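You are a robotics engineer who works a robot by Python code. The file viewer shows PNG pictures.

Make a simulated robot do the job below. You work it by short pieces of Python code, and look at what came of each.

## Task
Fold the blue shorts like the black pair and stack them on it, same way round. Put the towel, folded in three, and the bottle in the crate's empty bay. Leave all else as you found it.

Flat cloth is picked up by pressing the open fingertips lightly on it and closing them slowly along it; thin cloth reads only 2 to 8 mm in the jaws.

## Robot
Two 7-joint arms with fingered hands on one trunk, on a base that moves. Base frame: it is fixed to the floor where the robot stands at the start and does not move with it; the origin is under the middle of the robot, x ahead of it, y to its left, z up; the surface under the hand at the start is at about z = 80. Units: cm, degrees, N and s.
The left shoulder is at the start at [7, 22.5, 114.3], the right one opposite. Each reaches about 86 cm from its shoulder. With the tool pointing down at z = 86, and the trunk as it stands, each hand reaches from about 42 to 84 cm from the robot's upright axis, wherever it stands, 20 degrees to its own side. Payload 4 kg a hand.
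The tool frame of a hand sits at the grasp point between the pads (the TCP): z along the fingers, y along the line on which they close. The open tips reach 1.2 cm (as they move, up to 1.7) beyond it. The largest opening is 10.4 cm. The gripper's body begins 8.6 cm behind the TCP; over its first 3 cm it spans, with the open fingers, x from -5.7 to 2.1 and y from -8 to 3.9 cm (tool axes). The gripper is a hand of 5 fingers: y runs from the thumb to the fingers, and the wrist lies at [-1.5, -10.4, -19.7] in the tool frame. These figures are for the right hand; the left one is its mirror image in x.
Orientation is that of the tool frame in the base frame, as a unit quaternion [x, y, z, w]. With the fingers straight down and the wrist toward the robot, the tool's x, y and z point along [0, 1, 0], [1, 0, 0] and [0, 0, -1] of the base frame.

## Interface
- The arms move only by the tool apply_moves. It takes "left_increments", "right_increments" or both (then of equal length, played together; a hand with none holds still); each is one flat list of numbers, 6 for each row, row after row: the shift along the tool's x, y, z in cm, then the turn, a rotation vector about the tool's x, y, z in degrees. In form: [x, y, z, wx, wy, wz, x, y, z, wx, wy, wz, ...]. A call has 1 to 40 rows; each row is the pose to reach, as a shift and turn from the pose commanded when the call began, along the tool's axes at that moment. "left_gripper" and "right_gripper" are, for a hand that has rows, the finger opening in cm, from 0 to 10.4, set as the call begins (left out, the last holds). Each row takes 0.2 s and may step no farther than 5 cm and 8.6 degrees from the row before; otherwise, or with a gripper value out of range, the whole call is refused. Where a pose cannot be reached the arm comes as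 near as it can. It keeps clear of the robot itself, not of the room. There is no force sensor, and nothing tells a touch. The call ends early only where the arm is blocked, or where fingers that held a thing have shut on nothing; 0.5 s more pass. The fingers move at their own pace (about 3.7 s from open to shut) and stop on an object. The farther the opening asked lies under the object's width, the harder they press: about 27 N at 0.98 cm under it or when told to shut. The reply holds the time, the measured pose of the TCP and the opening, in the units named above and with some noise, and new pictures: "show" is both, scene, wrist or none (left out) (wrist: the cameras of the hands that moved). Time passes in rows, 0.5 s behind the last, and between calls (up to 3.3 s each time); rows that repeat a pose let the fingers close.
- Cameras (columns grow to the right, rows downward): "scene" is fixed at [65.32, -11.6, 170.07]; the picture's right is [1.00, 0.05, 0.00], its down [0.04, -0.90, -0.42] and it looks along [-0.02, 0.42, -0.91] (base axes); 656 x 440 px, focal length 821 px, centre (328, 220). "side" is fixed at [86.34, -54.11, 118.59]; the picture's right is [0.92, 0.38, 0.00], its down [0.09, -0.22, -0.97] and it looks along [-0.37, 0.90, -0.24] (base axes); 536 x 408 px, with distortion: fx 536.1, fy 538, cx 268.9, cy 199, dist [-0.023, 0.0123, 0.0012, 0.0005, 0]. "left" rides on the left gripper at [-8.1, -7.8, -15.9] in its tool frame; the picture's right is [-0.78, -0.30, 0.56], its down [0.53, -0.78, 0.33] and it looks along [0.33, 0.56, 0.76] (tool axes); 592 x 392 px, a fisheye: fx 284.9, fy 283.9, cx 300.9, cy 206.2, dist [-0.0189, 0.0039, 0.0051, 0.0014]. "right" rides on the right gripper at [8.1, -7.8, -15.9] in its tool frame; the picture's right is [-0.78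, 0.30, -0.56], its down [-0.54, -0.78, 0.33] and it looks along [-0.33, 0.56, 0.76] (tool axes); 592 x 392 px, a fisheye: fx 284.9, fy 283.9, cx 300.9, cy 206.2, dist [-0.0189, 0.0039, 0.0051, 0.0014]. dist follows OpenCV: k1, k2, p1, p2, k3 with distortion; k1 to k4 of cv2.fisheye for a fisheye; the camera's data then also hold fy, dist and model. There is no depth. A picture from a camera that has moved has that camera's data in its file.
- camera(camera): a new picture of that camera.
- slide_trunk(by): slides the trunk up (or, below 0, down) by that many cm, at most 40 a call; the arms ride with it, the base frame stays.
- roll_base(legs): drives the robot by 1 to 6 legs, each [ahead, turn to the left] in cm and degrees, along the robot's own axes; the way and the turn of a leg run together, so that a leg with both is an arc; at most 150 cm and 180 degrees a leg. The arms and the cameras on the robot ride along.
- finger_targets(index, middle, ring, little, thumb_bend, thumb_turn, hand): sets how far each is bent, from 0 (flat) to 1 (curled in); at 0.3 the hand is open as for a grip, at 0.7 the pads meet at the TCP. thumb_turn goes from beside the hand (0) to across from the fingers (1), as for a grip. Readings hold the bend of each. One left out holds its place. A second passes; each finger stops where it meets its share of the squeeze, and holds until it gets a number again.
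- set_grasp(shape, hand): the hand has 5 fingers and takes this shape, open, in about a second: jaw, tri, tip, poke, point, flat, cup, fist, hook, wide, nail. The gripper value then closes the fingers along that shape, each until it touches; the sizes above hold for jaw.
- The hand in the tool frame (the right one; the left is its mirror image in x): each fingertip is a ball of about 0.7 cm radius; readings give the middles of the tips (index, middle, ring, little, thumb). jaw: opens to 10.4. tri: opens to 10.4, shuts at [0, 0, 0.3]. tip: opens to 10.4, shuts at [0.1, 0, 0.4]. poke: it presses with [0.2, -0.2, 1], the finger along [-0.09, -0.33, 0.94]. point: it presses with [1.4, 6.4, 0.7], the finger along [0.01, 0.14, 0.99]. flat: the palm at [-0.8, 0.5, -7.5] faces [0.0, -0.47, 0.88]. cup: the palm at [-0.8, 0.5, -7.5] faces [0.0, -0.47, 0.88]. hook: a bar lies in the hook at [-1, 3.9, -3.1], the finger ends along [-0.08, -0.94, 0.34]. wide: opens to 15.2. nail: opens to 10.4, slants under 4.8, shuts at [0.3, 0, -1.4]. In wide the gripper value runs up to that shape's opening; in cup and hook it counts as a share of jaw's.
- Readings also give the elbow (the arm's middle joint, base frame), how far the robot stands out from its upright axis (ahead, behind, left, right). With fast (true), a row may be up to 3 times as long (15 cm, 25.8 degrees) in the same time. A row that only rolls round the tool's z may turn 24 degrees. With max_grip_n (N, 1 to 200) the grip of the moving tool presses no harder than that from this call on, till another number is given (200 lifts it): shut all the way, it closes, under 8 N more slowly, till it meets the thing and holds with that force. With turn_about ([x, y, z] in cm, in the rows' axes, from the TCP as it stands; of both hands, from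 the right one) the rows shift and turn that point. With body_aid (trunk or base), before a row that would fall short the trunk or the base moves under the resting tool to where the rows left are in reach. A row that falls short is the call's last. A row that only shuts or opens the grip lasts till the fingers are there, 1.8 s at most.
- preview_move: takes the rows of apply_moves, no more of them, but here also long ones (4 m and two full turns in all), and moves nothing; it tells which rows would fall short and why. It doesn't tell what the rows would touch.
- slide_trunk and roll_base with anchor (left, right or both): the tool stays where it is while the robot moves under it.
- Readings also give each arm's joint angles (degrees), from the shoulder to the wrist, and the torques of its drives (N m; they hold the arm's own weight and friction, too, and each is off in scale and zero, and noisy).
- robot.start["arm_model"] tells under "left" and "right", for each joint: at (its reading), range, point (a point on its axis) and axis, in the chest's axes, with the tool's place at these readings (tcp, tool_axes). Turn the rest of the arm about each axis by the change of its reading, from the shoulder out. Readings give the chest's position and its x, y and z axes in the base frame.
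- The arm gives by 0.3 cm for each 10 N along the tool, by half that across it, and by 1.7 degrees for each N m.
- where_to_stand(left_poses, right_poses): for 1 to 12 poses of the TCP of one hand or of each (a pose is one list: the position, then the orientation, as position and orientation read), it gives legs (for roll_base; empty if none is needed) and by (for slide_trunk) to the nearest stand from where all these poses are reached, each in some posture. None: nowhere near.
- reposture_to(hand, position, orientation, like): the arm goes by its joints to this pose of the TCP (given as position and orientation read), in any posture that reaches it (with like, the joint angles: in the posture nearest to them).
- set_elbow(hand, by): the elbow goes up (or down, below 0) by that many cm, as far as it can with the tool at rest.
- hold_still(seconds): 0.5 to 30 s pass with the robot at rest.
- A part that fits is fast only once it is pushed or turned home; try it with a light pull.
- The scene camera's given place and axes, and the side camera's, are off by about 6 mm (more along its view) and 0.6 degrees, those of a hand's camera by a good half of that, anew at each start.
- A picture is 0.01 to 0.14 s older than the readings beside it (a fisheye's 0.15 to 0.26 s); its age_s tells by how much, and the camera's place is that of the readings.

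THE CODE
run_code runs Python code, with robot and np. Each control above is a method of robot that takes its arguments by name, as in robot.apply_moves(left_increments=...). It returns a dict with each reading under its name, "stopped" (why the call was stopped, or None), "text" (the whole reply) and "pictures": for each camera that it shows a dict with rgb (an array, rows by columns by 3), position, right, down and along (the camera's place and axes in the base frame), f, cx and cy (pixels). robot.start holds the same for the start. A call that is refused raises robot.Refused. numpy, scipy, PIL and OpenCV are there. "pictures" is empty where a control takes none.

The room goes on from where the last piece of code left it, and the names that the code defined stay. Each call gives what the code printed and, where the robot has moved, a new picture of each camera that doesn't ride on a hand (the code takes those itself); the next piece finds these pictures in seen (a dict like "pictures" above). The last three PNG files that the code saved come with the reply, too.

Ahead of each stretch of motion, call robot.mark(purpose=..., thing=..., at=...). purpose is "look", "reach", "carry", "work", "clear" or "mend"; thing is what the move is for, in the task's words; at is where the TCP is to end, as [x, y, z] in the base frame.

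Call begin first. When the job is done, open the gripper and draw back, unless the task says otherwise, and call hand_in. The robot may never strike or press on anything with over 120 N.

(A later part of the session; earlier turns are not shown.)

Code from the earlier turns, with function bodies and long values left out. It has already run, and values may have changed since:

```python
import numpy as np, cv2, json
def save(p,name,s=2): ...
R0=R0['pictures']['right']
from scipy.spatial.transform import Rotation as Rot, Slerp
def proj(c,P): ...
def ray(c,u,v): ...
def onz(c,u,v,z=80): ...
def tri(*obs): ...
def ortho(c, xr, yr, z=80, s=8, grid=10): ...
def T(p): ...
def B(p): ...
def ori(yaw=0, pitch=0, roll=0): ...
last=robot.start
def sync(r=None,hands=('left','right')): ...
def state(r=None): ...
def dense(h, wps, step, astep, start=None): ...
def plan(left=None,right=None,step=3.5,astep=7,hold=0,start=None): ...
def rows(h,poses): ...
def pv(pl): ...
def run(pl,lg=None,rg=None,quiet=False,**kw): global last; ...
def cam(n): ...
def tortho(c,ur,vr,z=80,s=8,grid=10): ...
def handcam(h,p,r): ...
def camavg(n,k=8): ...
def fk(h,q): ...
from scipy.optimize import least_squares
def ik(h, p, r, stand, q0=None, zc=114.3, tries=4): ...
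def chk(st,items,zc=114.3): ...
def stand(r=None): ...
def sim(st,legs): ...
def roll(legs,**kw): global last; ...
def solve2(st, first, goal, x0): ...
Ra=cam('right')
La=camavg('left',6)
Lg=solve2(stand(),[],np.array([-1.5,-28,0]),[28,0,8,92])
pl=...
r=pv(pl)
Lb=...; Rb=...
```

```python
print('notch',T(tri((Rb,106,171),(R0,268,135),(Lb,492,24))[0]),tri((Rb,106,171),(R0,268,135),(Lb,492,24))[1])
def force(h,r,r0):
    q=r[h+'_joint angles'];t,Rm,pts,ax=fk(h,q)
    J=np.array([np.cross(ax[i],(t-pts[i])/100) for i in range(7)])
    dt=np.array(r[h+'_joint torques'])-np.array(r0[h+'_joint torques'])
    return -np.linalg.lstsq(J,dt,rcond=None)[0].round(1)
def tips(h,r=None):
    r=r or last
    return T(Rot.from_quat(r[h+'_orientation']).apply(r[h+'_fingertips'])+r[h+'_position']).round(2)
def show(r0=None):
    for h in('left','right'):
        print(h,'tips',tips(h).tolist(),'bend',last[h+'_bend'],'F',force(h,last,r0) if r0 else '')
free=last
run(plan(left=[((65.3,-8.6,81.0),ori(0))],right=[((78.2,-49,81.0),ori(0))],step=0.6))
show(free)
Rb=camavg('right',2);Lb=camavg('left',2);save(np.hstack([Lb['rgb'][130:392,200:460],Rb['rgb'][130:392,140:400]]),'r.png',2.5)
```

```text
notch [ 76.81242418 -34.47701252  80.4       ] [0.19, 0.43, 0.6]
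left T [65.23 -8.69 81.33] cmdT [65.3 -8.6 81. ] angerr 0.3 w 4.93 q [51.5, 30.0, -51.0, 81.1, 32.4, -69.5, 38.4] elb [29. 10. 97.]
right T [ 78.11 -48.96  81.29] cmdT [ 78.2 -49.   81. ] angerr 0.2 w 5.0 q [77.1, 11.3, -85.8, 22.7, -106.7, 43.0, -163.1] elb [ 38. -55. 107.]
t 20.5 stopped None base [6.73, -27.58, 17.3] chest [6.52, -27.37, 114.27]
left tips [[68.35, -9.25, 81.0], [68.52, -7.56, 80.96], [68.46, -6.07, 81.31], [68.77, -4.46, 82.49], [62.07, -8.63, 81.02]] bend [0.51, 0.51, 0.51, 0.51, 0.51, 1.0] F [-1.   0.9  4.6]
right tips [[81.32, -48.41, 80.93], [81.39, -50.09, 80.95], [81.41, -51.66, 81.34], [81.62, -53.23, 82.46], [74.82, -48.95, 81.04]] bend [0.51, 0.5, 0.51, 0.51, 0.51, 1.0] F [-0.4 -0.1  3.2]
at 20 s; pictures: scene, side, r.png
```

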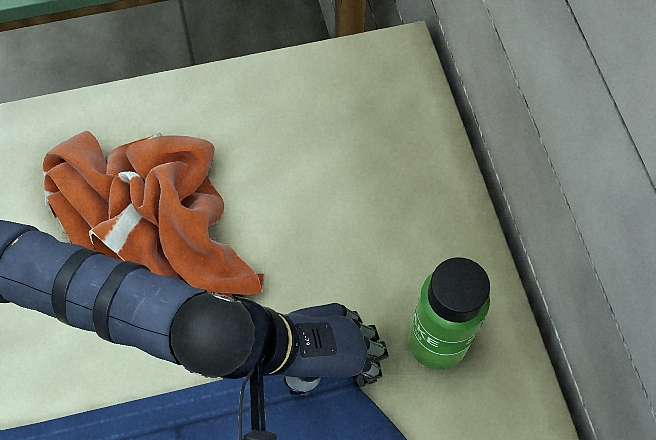

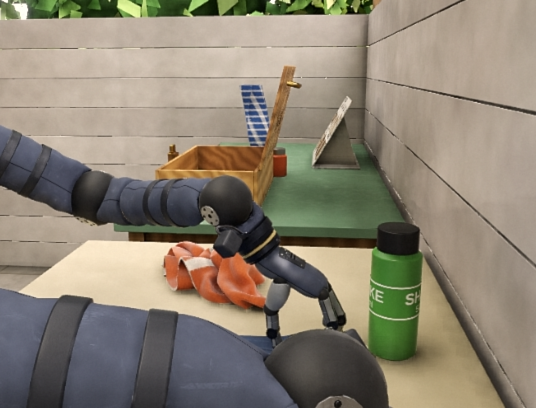

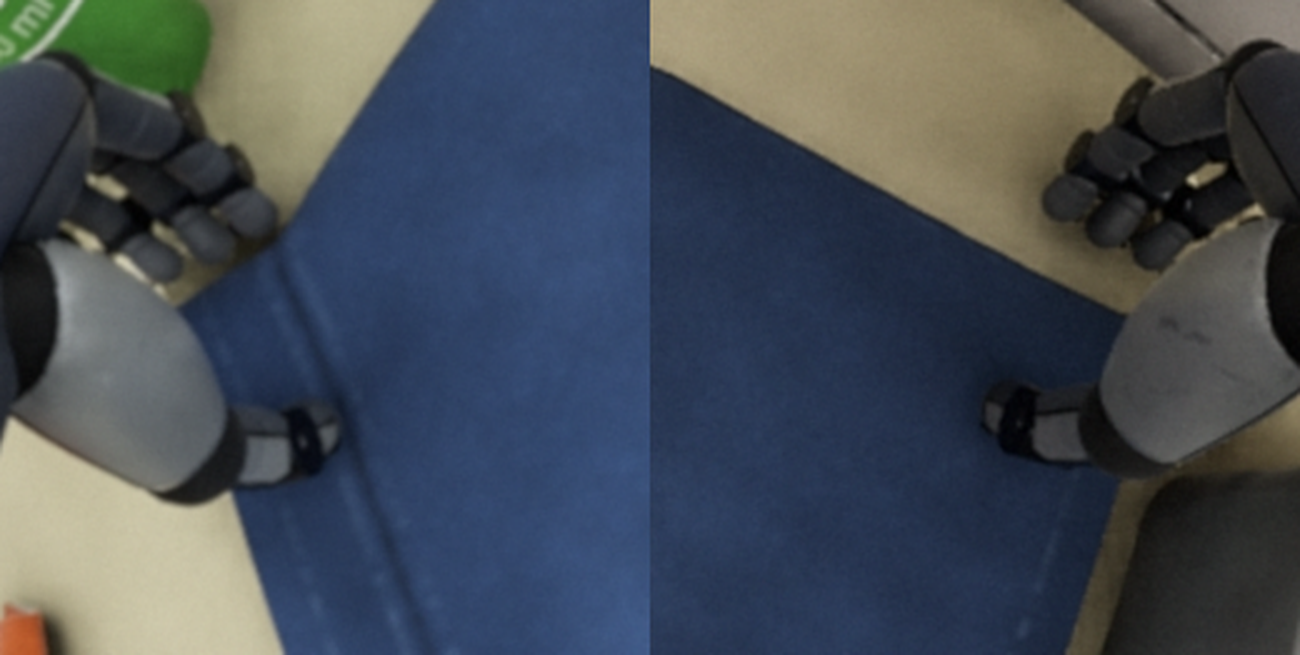

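```python
def closeup(name='r.png',s=2.5):
    global Rb,Lb
    Rb=camavg('right',2);Lb=camavg('left',2)
    f=lambda a:(255*(a/255.)**0.75).astype(np.uint8)
    save(f(np.hstack([Lb['rgb'][130:392,200:460],Rb['rgb'][130:392,140:400]])),name,s)
run(plan(left=[((63.1,-8.6,81.0),ori(0))],right=[((76.0,-49,81.0),ori(0))],step=0.26,hold=2),lg=0,rg=0)
show(free);closeup()
```

```text
left T [63.08 -8.76 81.42] cmdT [63.1 -8.6 81. ] angerr 0.5 w 0.0 q [49.1, 32.4, -50.5, 87.2, 31.6, -71.3, 40.8] elb [28. 11. 96.]
right T [ 75.99 -49.04  81.44] cmdT [ 76. -49.  81.] angerr 0.4 w 0.0 q [77.4, 20.0, -89.5, 40.6, -112.9, 44.7, -149.8] elb [ 37. -60. 107.]
t 23.3 stopped None base [6.73, -27.58, 17.3] chest [6.5, -27.41, 114.26]
left tips [[63.56, -9.47, 80.92], [63.43, -7.36, 81.02], [63.15, -5.97, 81.45], [63.3, -4.48, 82.58], [61.87, -8.72, 81.07]] bend [0.68, 0.71, 0.72, 0.72, 0.68, 1.0] F [ 2.5 -2.3  4.9]
right tips [[76.31, -48.35, 81.12], [76.37, -49.62, 80.95], [76.04, -51.72, 81.3], [76.21, -53.35, 82.66], [75.01, -48.79, 81.12]] bend [0.7, 0.7, 0.72, 0.72, 0.69, 1.0] F [0.2 0.4 4.9]
at 23 s; pictures: scene, side, r.png
```

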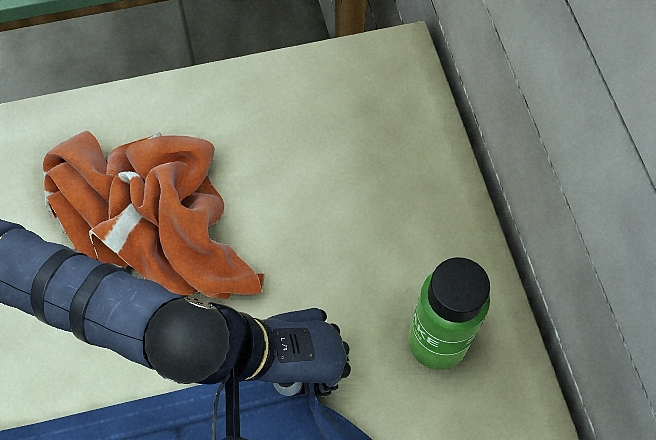

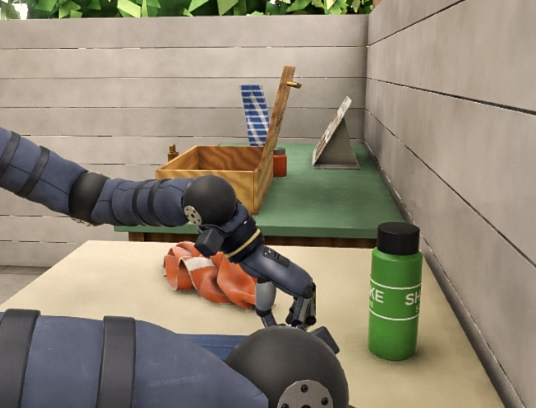

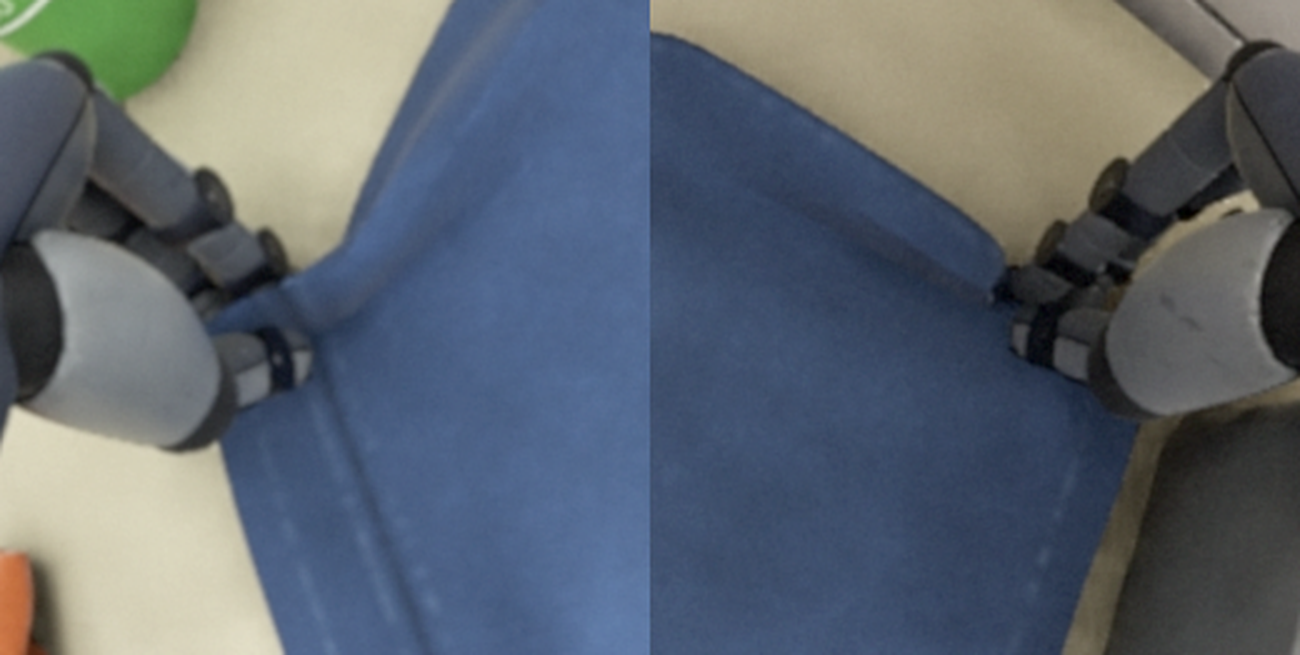

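```python
robot.mark(purpose='work',thing='blue shorts, far leg over the near leg',at=B((20,-49,83)).tolist())
run(plan(left=[((62.6,-8.6,84.0),ori(0))],right=[((75.5,-49,84.0),ori(0))],step=0.8))
show(free);closeup()
```

```text
left T [62.54 -8.68 84.  ] cmdT [62.6 -8.6 84. ] angerr 0.3 w 0.0 q [50.6, 33.3, -49.5, 90.5, 33.0, -75.5, 40.9] elb [28. 11. 97.]
right T [ 75.48 -49.03  84.06] cmdT [ 75.5 -49.   84. ] angerr 0.2 w 0.0 q [79.9, 23.0, -89.8, 46.8, -113.7, 48.1, -146.9] elb [ 36. -61. 109.]
t 24.5 stopped None base [6.73, -27.58, 17.3] chest [6.6, -27.35, 114.25]
left tips [[63.01, -9.39, 83.49], [62.89, -7.28, 83.6], [62.61, -5.89, 84.03], [62.76, -4.41, 85.17], [61.33, -8.65, 83.66]] bend [0.68, 0.71, 0.72, 0.72, 0.68, 1.0] F [-0.7 -1.5 -0.1]
right tips [[75.79, -48.35, 83.74], [75.85, -49.62, 83.57], [75.52, -51.71, 83.93], [75.69, -53.34, 85.29], [74.49, -48.78, 83.75]] bend [0.7, 0.7, 0.72, 0.72, 0.69, 1.0] F [-2.1  0.4  1. ]
at 25 s; pictures: scene, side, r.png
```

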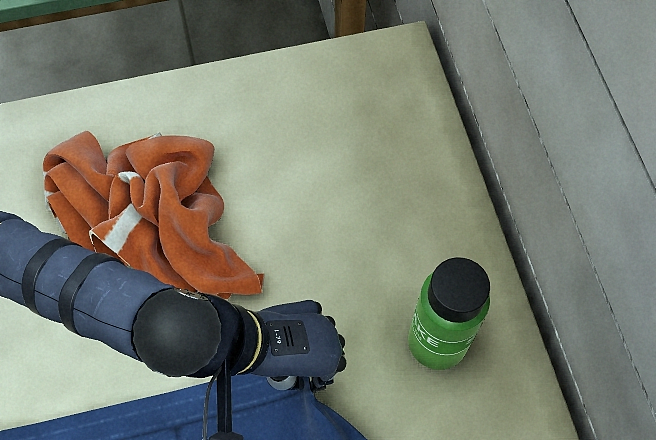

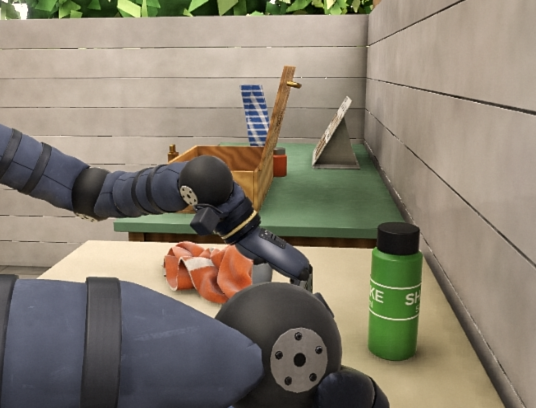

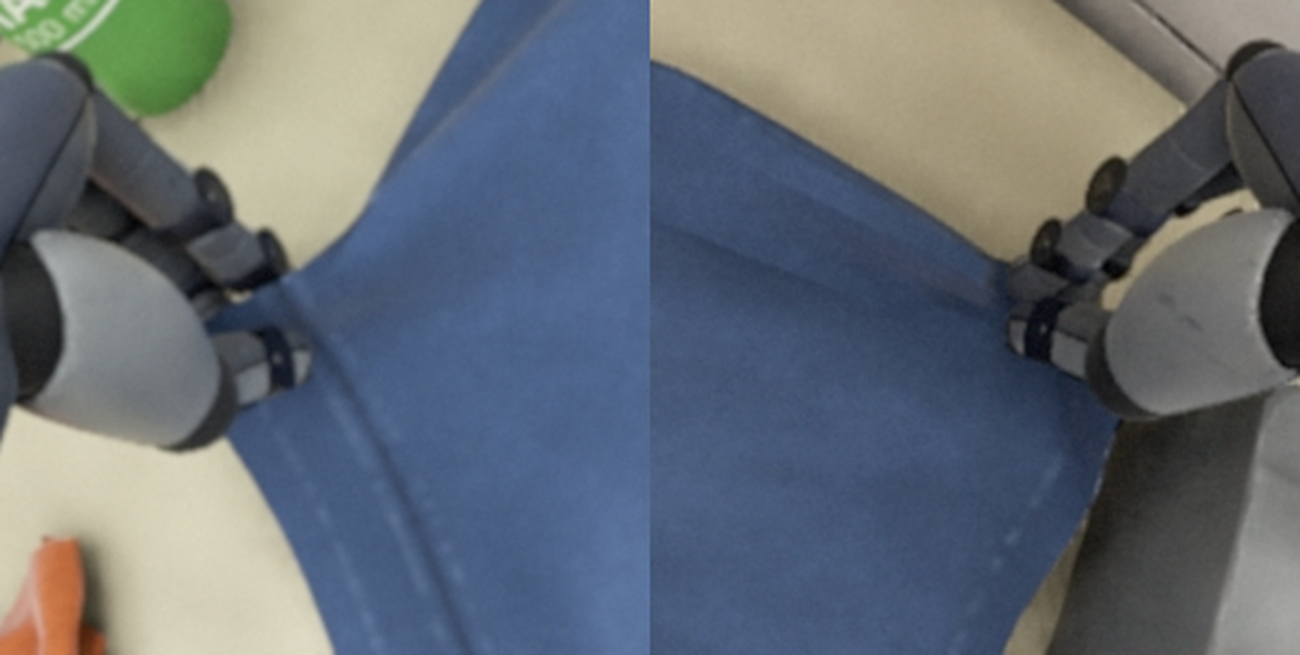

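```python
pl=plan(left=[((60.3,-8.6,88),ori(0,2)),((56.5,-8.6,91.3),ori(0,4)),((51.5,-8.6,93.3),ori(0,7)),((45.5,-8.6,93.5),ori(0,10))],
        right=[((71.3,-48.8,92.5),ori(0,2)),((64,-48.8,99.5),ori(0,4)),((54.5,-48.8,104),ori(0,7)),((43.5,-48.8,104.5),ori(0,10))],step=2.4)
r=pv(pl)
if 'every row' in r['text']:
    run(pl);show()
    Rb=camavg('right',2);Lb=camavg('left',2);save(Rb,'r.png',1.5);save(Lb,'l.png',1.5)
```

```text
19 rows: every row is in reach
left fingertips at the last pose, as now bent (base frame): [[46.7, 4.3, 93.1], [45.9, 6.3, 93.2], [45.2, 7.5, 93.5], [44.7, 8.9, 94.8], [44.9, 4.5, 93.0]]
right fingertips at the last pose, as now bent (base frame): [[55.8, -33.5, 104.2], [56.3, -34.8, 104.1], [56.4, -36.8, 104.4], [56.9, -38.4, 105.8], [54.7, -34.3, 104.1]]
left T [45.36 -8.59 93.53] cmdT [45.5 -8.6 93.5] angerr 0.2 w 0.0 q [41.7, 51.0, -43.1, 138.3, 30.5, -93.8, 59.9] elb [21. 19. 99.]
right T [ 43.48 -48.84 104.51] cmdT [ 43.5 -48.8 104.5] angerr 0.2 w 0.0 q [101.7, 65.6, -83.1, 140.6, -118.9, 85.5, -104.3] elb [ 21. -80. 118.]
t 29.2 stopped None base [6.73, -27.58, 17.3] chest [6.6, -27.36, 114.27]
left tips [[45.93, -9.19, 93.09], [45.76, -7.19, 93.2], [45.42, -5.8, 93.59], [45.37, -4.32, 94.74], [44.21, -8.49, 92.97]] bend [0.68, 0.71, 0.72, 0.72, 0.68, 1.0] F 
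right tips [[43.85, -48.17, 104.25], [43.93, -49.44, 104.09], [43.53, -51.52, 104.39], [43.46, -53.15, 105.76], [42.69, -48.62, 104.1]] bend [0.7, 0.7, 0.72, 0.72, 0.69, 1.0] F
at 29 s; pictures: scene, side, r.png, l.png
```

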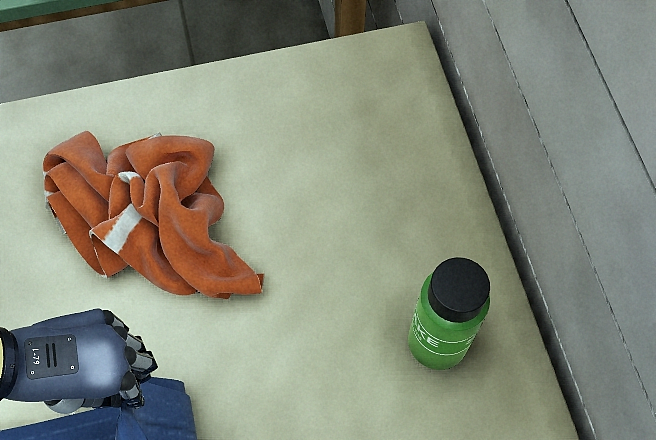

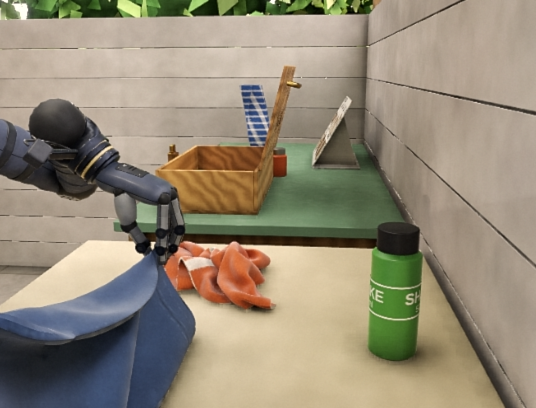

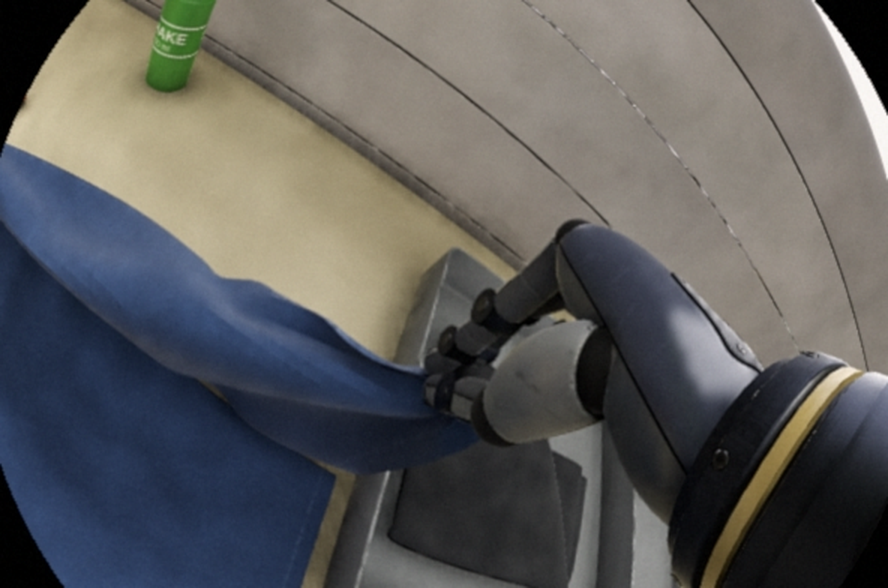

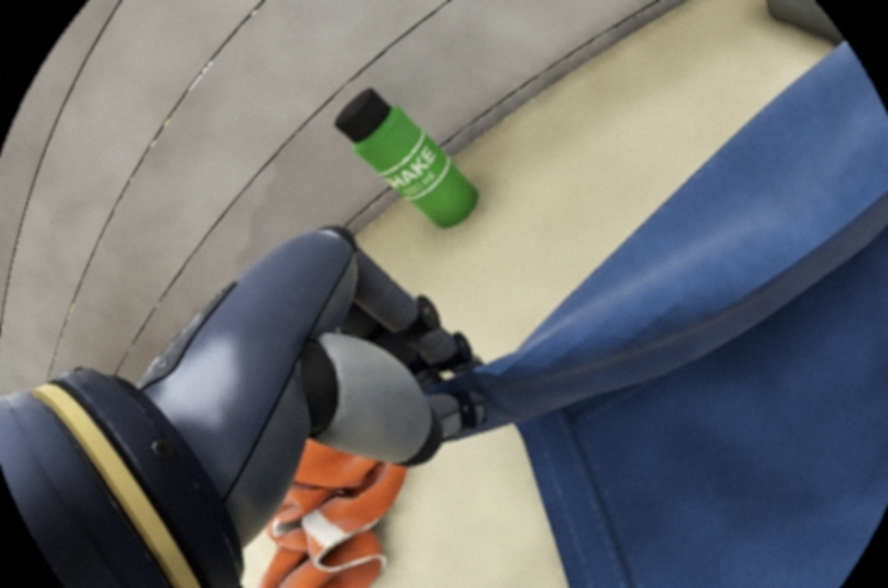

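```python
g=lambda a,p=0.7:(255*(a/255.)**p).astype(np.uint8)
Dn=camavg('side',6);Sn=camavg('scene',6);Rb=camavg('right',6)
save(g(Dn['rgb'][200:408,0:260]),'a.png',4);save(g(Sn['rgb'][300:440,0:260]),'b.png',4);save(g(Rb['rgb'][80:392,0:360],0.6),'c.png',3)
```

```text
at 31 s; pictures: a.png, b.png, c.png
```

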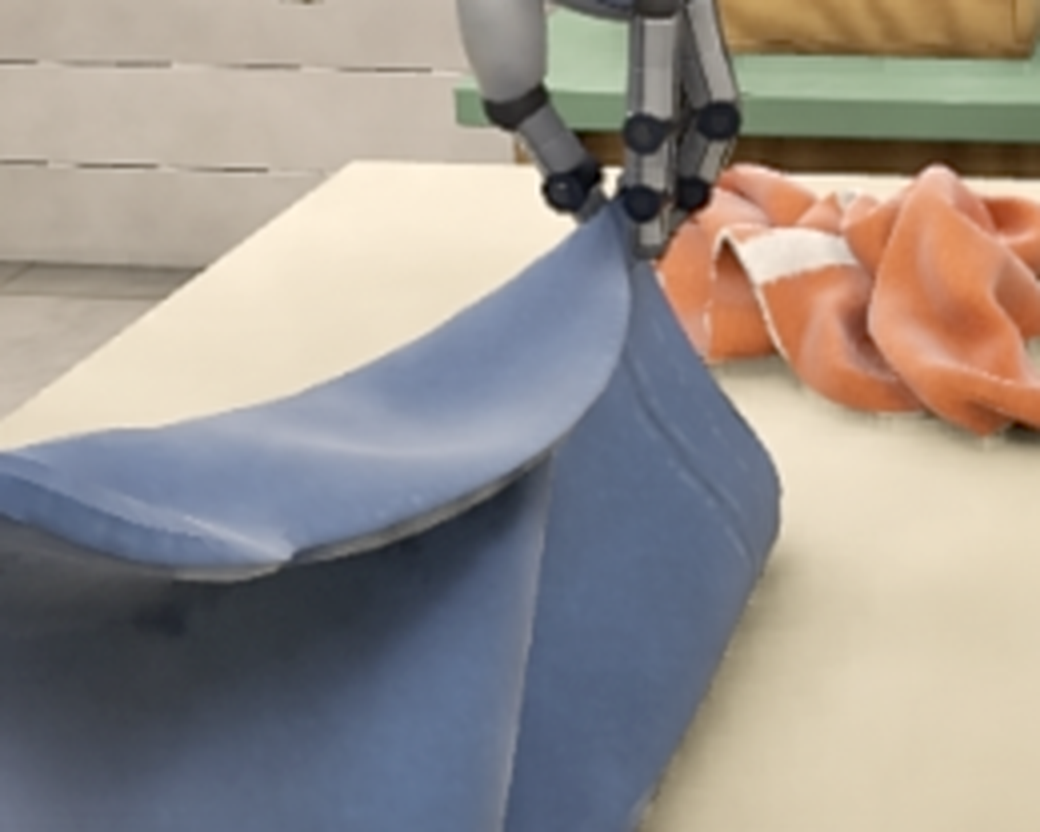

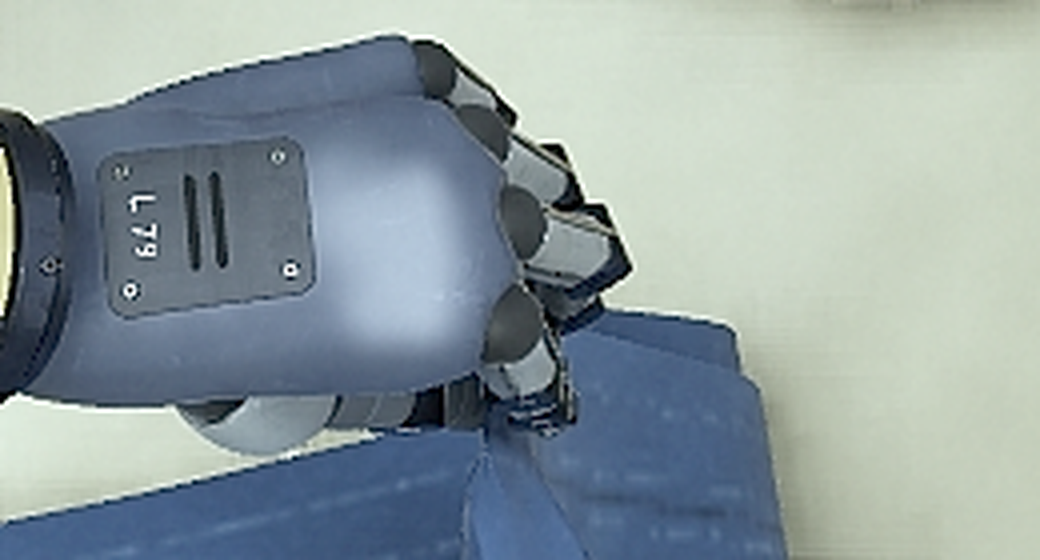

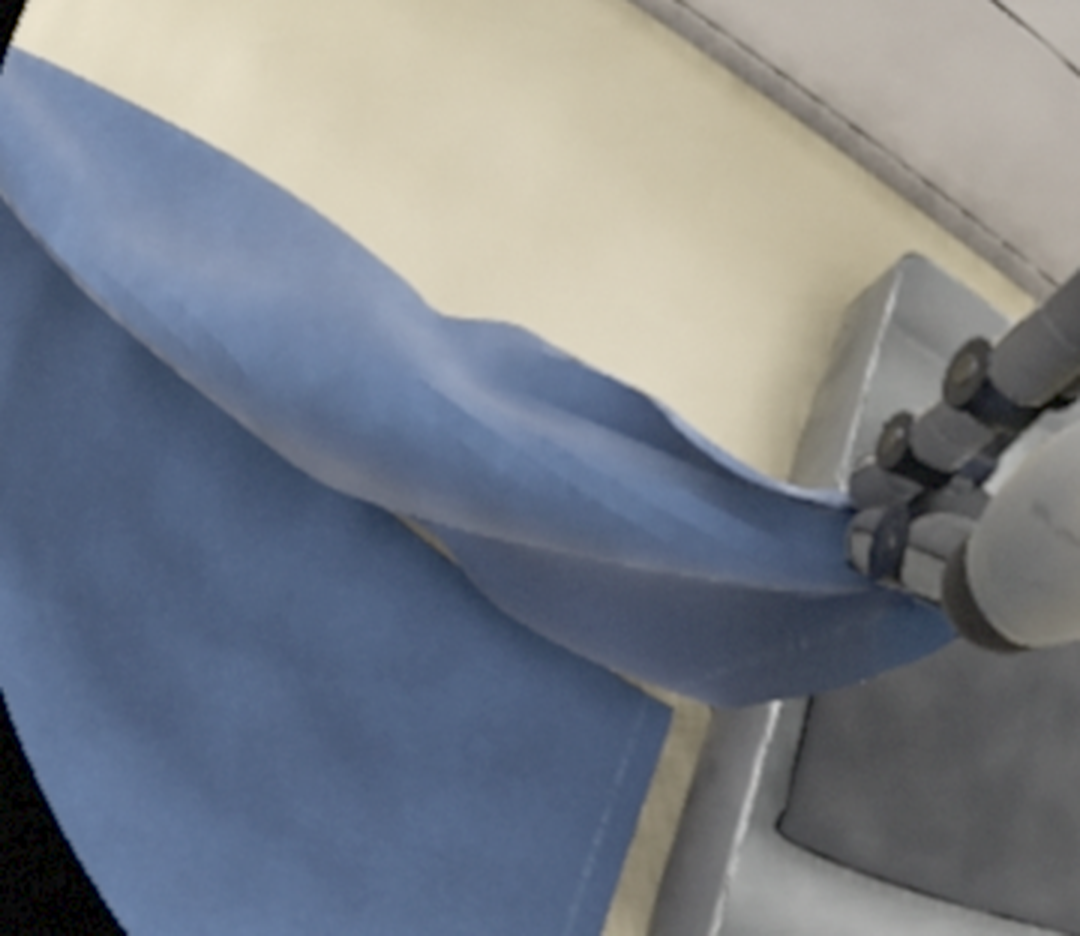

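```python
roll([[-31,0]],anchor='both')
pl=plan(left=[((41,-8.6,92),ori(0,22)),((37,-8.6,89),ori(0,34)),((34.3,-8.6,85.5),ori(0,45))],
        right=[((34,-49.2,101.5),ori(0,22)),((26.5,-49.4,95),ori(0,34)),((22,-49.4,87),ori(0,45))],step=2.6,astep=4)
r=pv(pl)
```

```text
left T [45.5  -8.63 93.45] cmdT [45.5  -8.63 93.45] angerr 0.0 w 0.0 q [67.9, 20.5, -47.9, 59.9, 33.1, -63.3, 27.8] elb [  4.   5. 104.]
right T [ 43.54 -48.84 104.41] cmdT [ 43.54 -48.84 104.41] angerr 0.0 w 0.0 q [96.5, 32.2, -87.0, 66.9, -116.9, 60.3, -138.6] elb [  4. -66. 118.]
t 37.4 stopped None base [-23.06, -36.36, 16.9] chest [-22.94, -36.45, 114.26]
stand [-32.5 -28.2   0.2]
12 rows: right hand would fall short: row 7, 8, 9, 10, 11, 12 (row 7: joint 5 at its end (1 is at the shoulder); short by 0.5 cm and 1.0 degrees; another posture of the arm reaches the last pose; with body_aid the robot looks for a place from which the rows are in reach)
left fingertips at the last pose, as now bent (base frame): [[36.1, 1.3, 85.5], [35.3, 3.1, 85.5], [34.5, 4.3, 85.5], [33.4, 5.5, 86.5], [34.6, 1.5, 84.5]]
right fingertips at the last pose, as now bent (base frame): [[35.5, -40.2, 87.0], [36.0, -41.5, 87.0], [36.0, -43.6, 87.0], [35.8, -45.4, 88.1], [34.7, -41.0, 86.2]]
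at 37 s; pictures: scene, side
```

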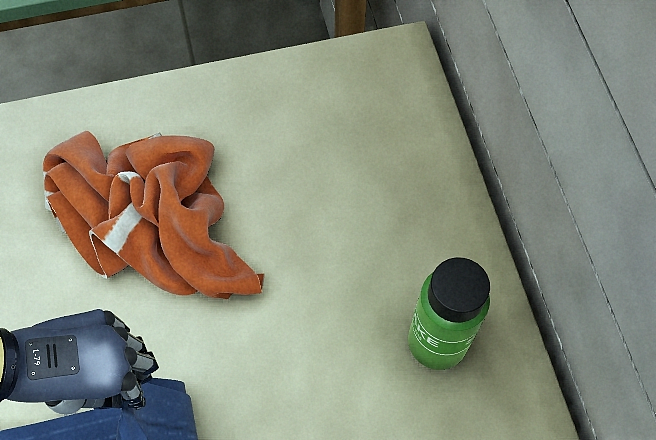

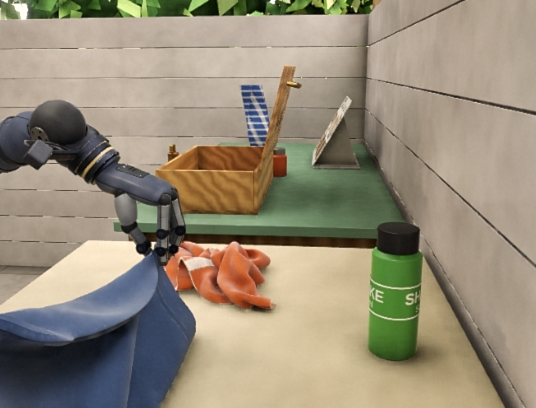

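```python
def pvs(pl):
    n=len(next(iter(pl.values())))
    idx=np.unique(np.linspace(0,n-1,min(n,40)).round().astype(int))
    r=robot.preview_move(**{h+'_increments':rows(h,[pl[h][i] for i in idx]) for h in pl})
    return ' | '.join(l for l in r['text'].split('\n') if 'fingertips' not in l)[:330]
for pit,yaw,ro in [(25,0,0),(35,0,0),(45,15,0),(45,-15,0),(45,0,-15),(45,0,15),(35,-10,0),(35,10,0),(60,0,0)]:
    pl=plan(right=[((34,-49.2,101.5),ori(yaw/3,10+(pit-10)/3,ro/3)),((26.5,-49.4,95),ori(yaw*2/3,10+(pit-10)*2/3,ro*2/3)),((22,-49.4,87),ori(yaw,pit,ro)),((20,-49.4,83.5),ori(yaw,pit,ro))],step=2.6,astep=4)
    print(pit,yaw,ro,pvs(pl))
```

```text
25 0 0 right hand would fall short: row 11, 12, 13, 14 (row 11: joint 5 at its end (1 is at the shoulder); short by 1.8 cm and 1.0 degrees; another posture of the arm reaches the last pose; with body_aid the robot looks for a place from which the rows are in reach)
35 0 0 right hand would fall short: row 9, 10, 11, 12, 13, 14 (row 9: joint 5 at its end (1 is at the shoulder); short by 1.7 cm and 2.0 degrees; another posture of the arm reaches the last pose; with body_aid the robot looks for a place from which the rows are in reach)
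45 15 0 every row is in reach
45 -15 0 right hand would fall short: row 9, 10, 11, 12, 13, 14 (row 9: joint 3, 5 at its end (1 is at the shoulder); short by 2.4 cm and 3.0 degrees; another posture of the arm reaches the last pose; with body_aid the robot looks for a place from which the rows are in reach)
45 0 -15 right hand would fall short: row 7, 8, 9, 10, 11, 12, 13, 14 (row 7: joint 5 at its end (1 is at the shoulder); short by 0.3 cm and 0.0 degrees; another posture of the arm reaches the last pose; with body_aid the robot looks for a place from which the rows are in reach)
45 0 15 right hand would fall short: row 8, 9, 10, 11, 12, 13, 14 (row 8: joint 5 at its end (1 is at the shoulder); short by 2.5 cm and 3.0 degrees; another posture of the arm reaches the last pose; with body_aid the robot looks for a place from which the rows are in reach)
35 -10 0 right hand would fall short: row 10, 11, 12, 13, 14 (row 10: joint 3, 5 at its end (1 is at the shoulder); short by 2.4 cm and 3.0 degrees; another posture of the arm reaches the last pose; with body_aid the robot looks for a place from which the rows are in reach)
35 10 0 right hand would fall short: row 9, 10, 11, 12, 13, 14 (row 9: joint 5 at its end (1 is at the shoulder); short by 0.9 cm and 1.0 degrees; another posture of the arm reaches the last pose; with body_aid the robot looks for a place from which the rows are in reach)
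60 0 0 right hand would fall short: row 8, 9, 10, 11, 12, 13, 14, 15, 16, 17 (row 8: joint 5 at its end (1 is at the shoulder); short by 2.1 cm and 4.0 degrees; another posture of the arm reaches the last pose; with body_aid the robot looks for a place from which the rows are in reach)
at 39 s; pictures: scene, side
```

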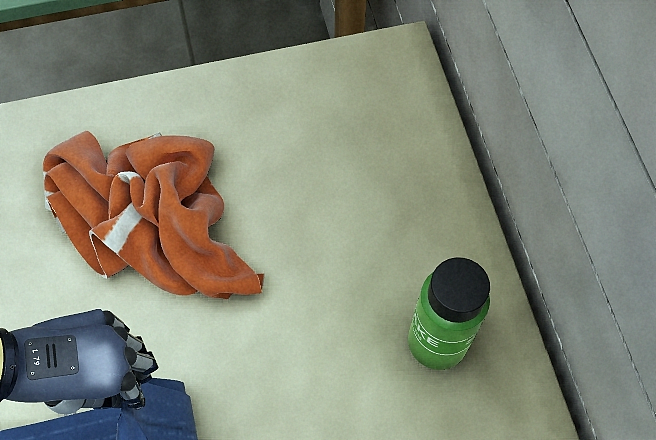

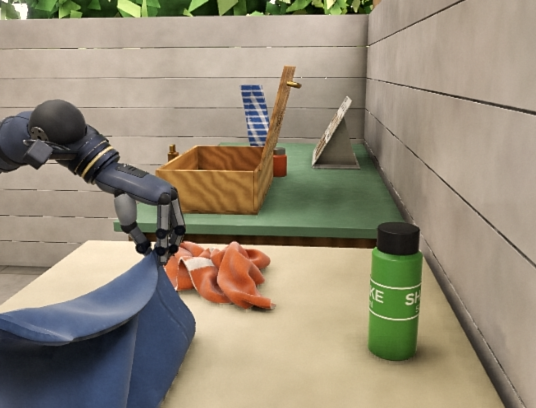

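```python
for ps,ys in [((25,38,45,45),(8,15,10,0)),((30,45,45,45),(5,8,8,5)),((22,34,45,45),(10,15,12,5)),((30,45,50,50),(10,15,10,5)),((30,45,45,45),(0,0,0,0)),((22,34,45,45),(5,10,10,10))]:
    P=[(34,-49.2,101.5),(26.5,-49.4,95),(22,-49.4,87),(20,-49.4,83.5)]
    pl=plan(right=[(p,ori(y,t)) for p,y,t in zip(P,ys,ps)],step=2.6,astep=4)
    print(ps,ys,pvs(pl))
```

```text
(25, 38, 45, 45) (8, 15, 10, 0) right hand would fall short: row 13, 14, 15, 16 (row 13: joint 5, 7 at its end (1 is at the shoulder); short by 2.3 cm and 3.0 degrees; another posture of the arm reaches the last pose; with body_aid the robot looks for a place from which the rows are in reach)
(30, 45, 45, 45) (5, 8, 8, 5) right hand would fall short: row 8, 9, 10, 11, 12, 13, 14, 15, 16 (row 8: joint 5 at its end (1 is at the shoulder); short by 1.9 cm and 3.0 degrees; another posture of the arm reaches the last pose; with body_aid the robot looks for a place from which the rows are in reach)
(22, 34, 45, 45) (10, 15, 12, 5) right hand would fall short: row 13, 14 (row 13: joint 5, 7 at its end (1 is at the shoulder); short by 2.1 cm and 4.0 degrees; another posture of the arm reaches the last pose; with body_aid the robot looks for a place from which the rows are in reach)
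(30, 45, 50, 50) (10, 15, 10, 5) right hand would fall short: row 13, 14, 15, 16 (row 13: joint 5, 7 at its end (1 is at the shoulder); short by 1.2 cm and 1.0 degrees; another posture of the arm reaches the last pose; with body_aid the robot looks for a place from which the rows are in reach)
(30, 45, 45, 45) (0, 0, 0, 0) right hand would fall short: row 7, 8, 9, 10, 11, 12, 13, 14, 15 (row 7: joint 5 at its end (1 is at the shoulder); short by 2.4 cm and 4.0 degrees; another posture of the arm reaches the last pose; with body_aid the robot looks for a place from which the rows are in reach)
(22, 34, 45, 45) (5, 10, 10, 10) right hand would fall short: row 11, 12, 13, 14 (row 11: joint 5, 7 at its end (1 is at the shoulder); short by 1.1 cm and 2.0 degrees; another posture of the arm reaches the last pose; with body_aid the robot looks for a place from which the rows are in reach)
at 39 s; pictures: scene, side
```

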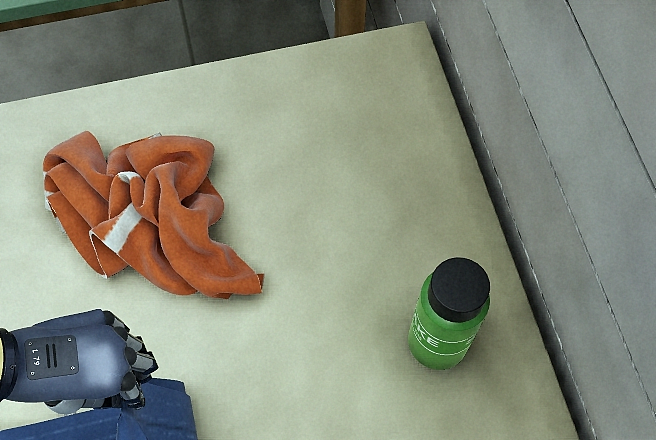

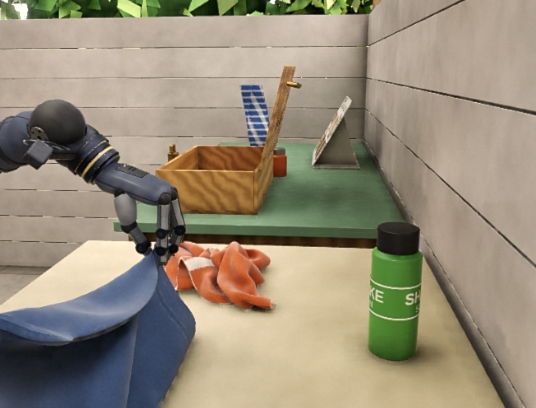

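```python
pl=plan(left=[((41,-8.5,92),ori(0,22)),((37,-8.5,89),ori(0,34)),((34.6,-8.5,85.5),ori(0,45))],
        right=[((34,-49.2,101.5),ori(5,22)),((26.5,-49.3,95),ori(10,34)),((22.3,-49.3,87),ori(15,45))],step=2.6,astep=4)
s=pvs(pl);print(s)
if 'every row' in s:
    run(pl);show()
    Rb=camavg('right',2);Lb=camavg('left',2);save(g(Rb['rgb']),'r.png',1.8);save(g(Lb['rgb']),'l.png',1.8)
```

```text
every row is in reach
left T [34.52 -8.48 85.58] cmdT [34.6 -8.5 85.5] angerr 0.2 w 0.0 q [26.2, 33.0, -40.4, 98.8, -27.0, -41.2, 68.8] elb [-12.  11.  89.]
right T [ 22.23 -49.32  87.11] cmdT [ 22.3 -49.3  87. ] angerr 0.1 w 0.0 q [-5.6, 27.8, -6.4, 121.8, -164.0, 28.4, -168.0] elb [-26. -66.  85.]
t 42.8 stopped None base [-23.05, -36.35, 16.9] chest [-23.01, -36.45, 114.24]
left tips [[35.21, -9.2, 85.62], [35.15, -7.16, 85.57], [34.54, -5.69, 85.64], [33.83, -4.2, 86.55], [33.89, -8.47, 84.63]] bend [0.67, 0.7, 0.72, 0.72, 0.68, 1.0] F 
right tips [[22.3, -48.56, 86.91], [22.97, -49.73, 87.02], [23.03, -51.88, 87.04], [22.64, -53.67, 88.12], [21.88, -49.34, 86.42]] bend [0.71, 0.7, 0.72, 0.72, 0.7, 1.0] F
at 43 s; pictures: scene, side, r.png, l.png
```

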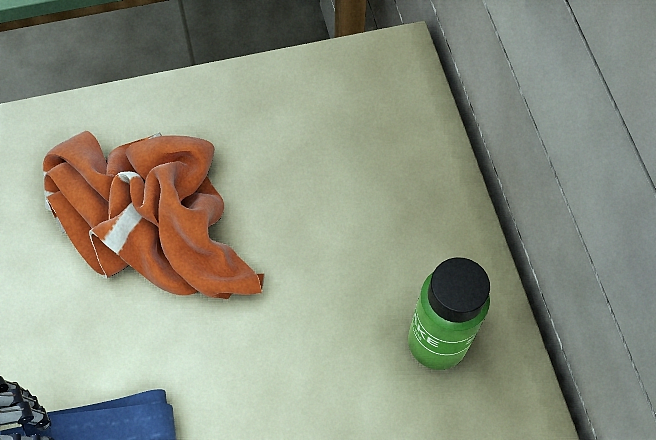

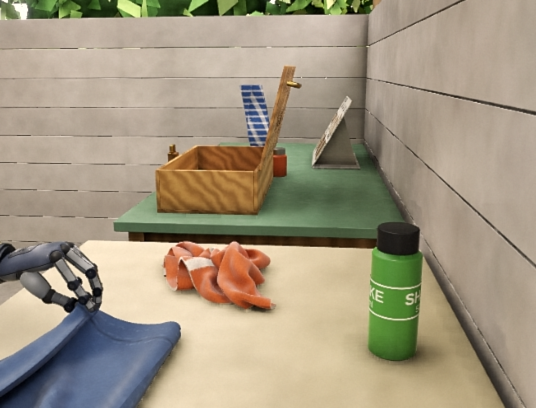

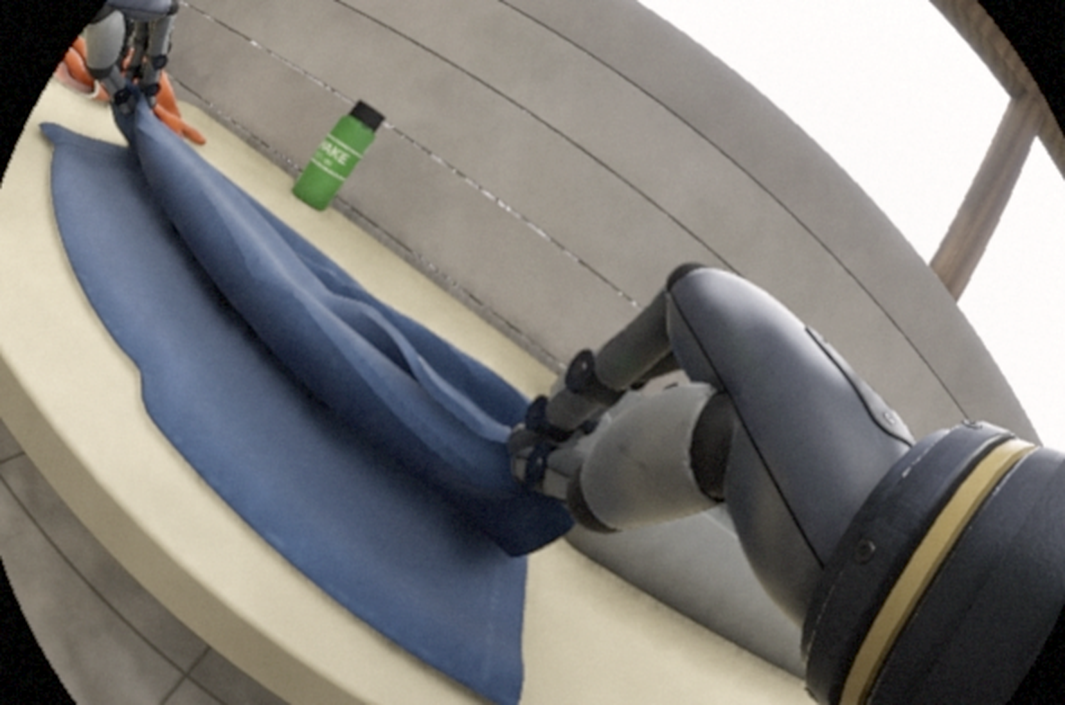

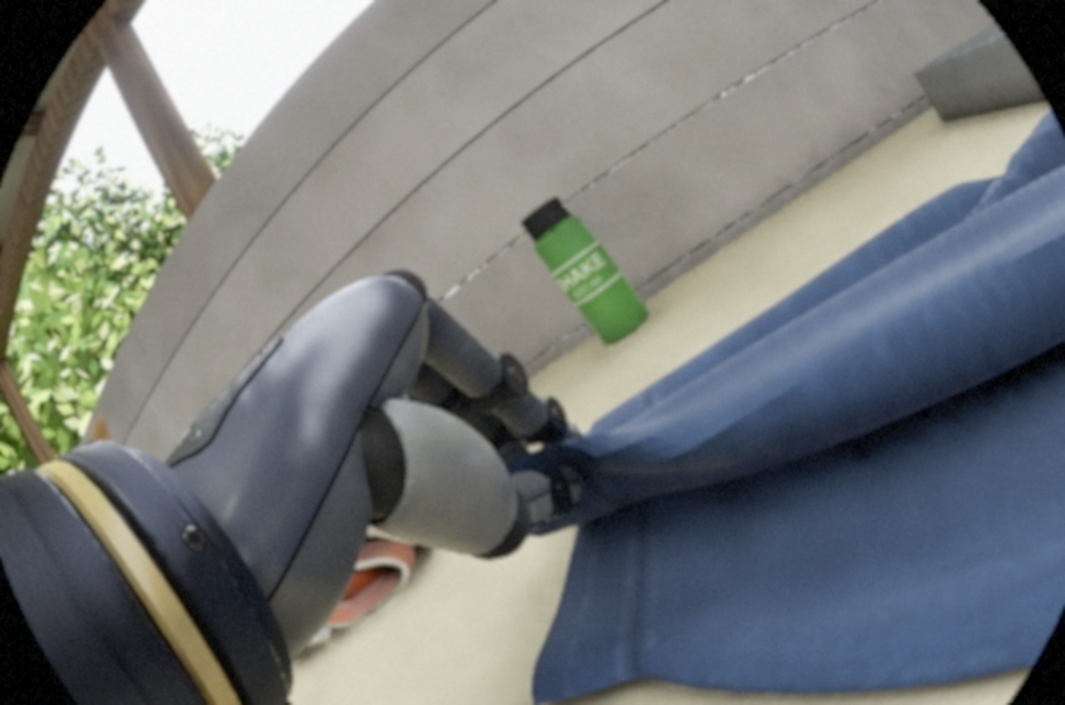

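```python
print(T(onz(seen['scene'],165,392,81.5)),T(onz(seen['side'],181,328,81.3)))
pl=plan(left=[((33.0,-8.3,83.6),ori(0,45))],right=[((20.2,-49.3,83.6),ori(16,45))],step=2.2)
s=pvs(pl);print(s)
pl2=plan(left=[((33.0,-8.3,83.6),ori(0,45)),((28,-8.3,84),ori(0,45)),((25,-8.3,92),ori(0,30))],right=[((20.2,-49.3,83.6),ori(16,45)),((16,-49.8,84),ori(22,45)),((16,-49.3,92),ori(30,30))],step=2.2)
print(pvs(pl2))
```

```text
[47.10182201 -5.35892113 81.5       ] [46.9088398  -5.68089333 81.3       ]
every row is in reach
every row is in reach
at 43 s; pictures: scene, side
```

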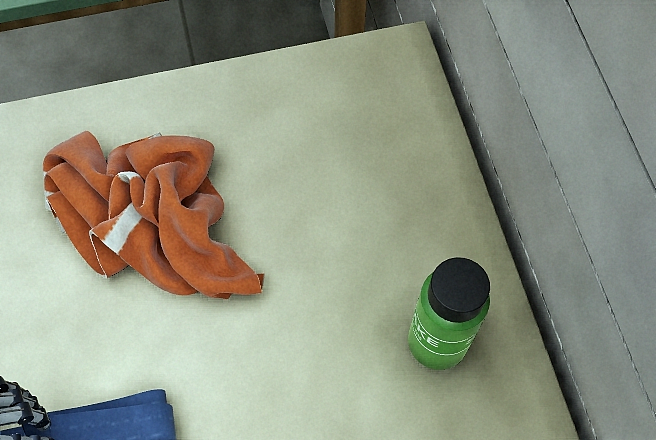

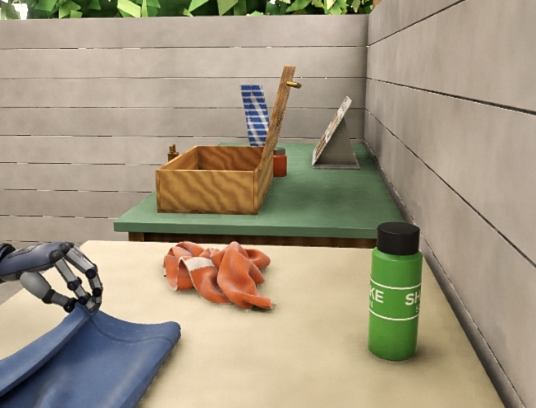

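```python
run(plan(left=[((33.4,-8.3,83.5),ori(0,45))],right=[((20.3,-49.3,83.5),ori(16,45))],step=2.2),quiet=True)
robot.mark(purpose='clear',thing='blue shorts',at=B((16,-49.5,84)).tolist())
run(plan(left=[((33.2,-8.3,83.5),ori(0,45)),((29,-8.3,83.8),ori(0,45))],right=[((20.1,-49.3,83.5),ori(16,45)),((16,-49.8,83.8),ori(22,45))],step=0.7),lg=2.6,rg=2.6) if False else None
pl=plan(left=[((33.3,-8.3,83.5),ori(0,45))],right=[((20.2,-49.3,83.5),ori(16,45))],hold=2)
p2=plan(left=[((29,-8.3,83.8),ori(0,45))],right=[((16,-49.8,83.8),ori(22,45))],step=1.1,start={h:pl[h][-1] for h in pl})
run({h:pl[h]+p2[h] for h in pl},lg=2.6,rg=2.6);show()
Rb=camavg('right',2);Lb=camavg('left',2);save(g(Rb['rgb']),'r.png',1.8);save(g(Lb['rgb']),'l.png',1.8)
```

```text
left T [28.98 -8.29 83.84] cmdT [29.  -8.3 83.8] angerr 0.2 w 2.69 q [16.6, 36.1, -38.7, 107.7, -32.8, -43.6, 72.0] elb [-16.  13.  88.]
right T [ 15.95 -49.78  83.86] cmdT [ 16.  -49.8  83.8] angerr 0.1 w 2.52 q [-19.2, 38.7, -5.7, 124.2, -158.9, 14.0, -167.3] elb [-32. -71.  89.]
t 45.9 stopped None base [-23.05, -36.35, 16.9] chest [-23.0, -36.46, 114.26]
left tips [[30.69, -8.96, 85.02], [30.65, -7.23, 84.93], [30.43, -5.49, 85.27], [29.76, -4.02, 86.26], [27.67, -8.34, 82.13]] bend [0.6, 0.6, 0.6, 0.6, 0.6, 1.0] F 
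right tips [[17.32, -48.58, 84.92], [17.88, -50.24, 85.03], [18.28, -51.77, 85.31], [18.29, -53.49, 86.37], [14.79, -50.25, 82.11]] bend [0.6, 0.6, 0.6, 0.6, 0.61, 1.0] F
at 46 s; pictures: scene, side, r.png, l.png
```

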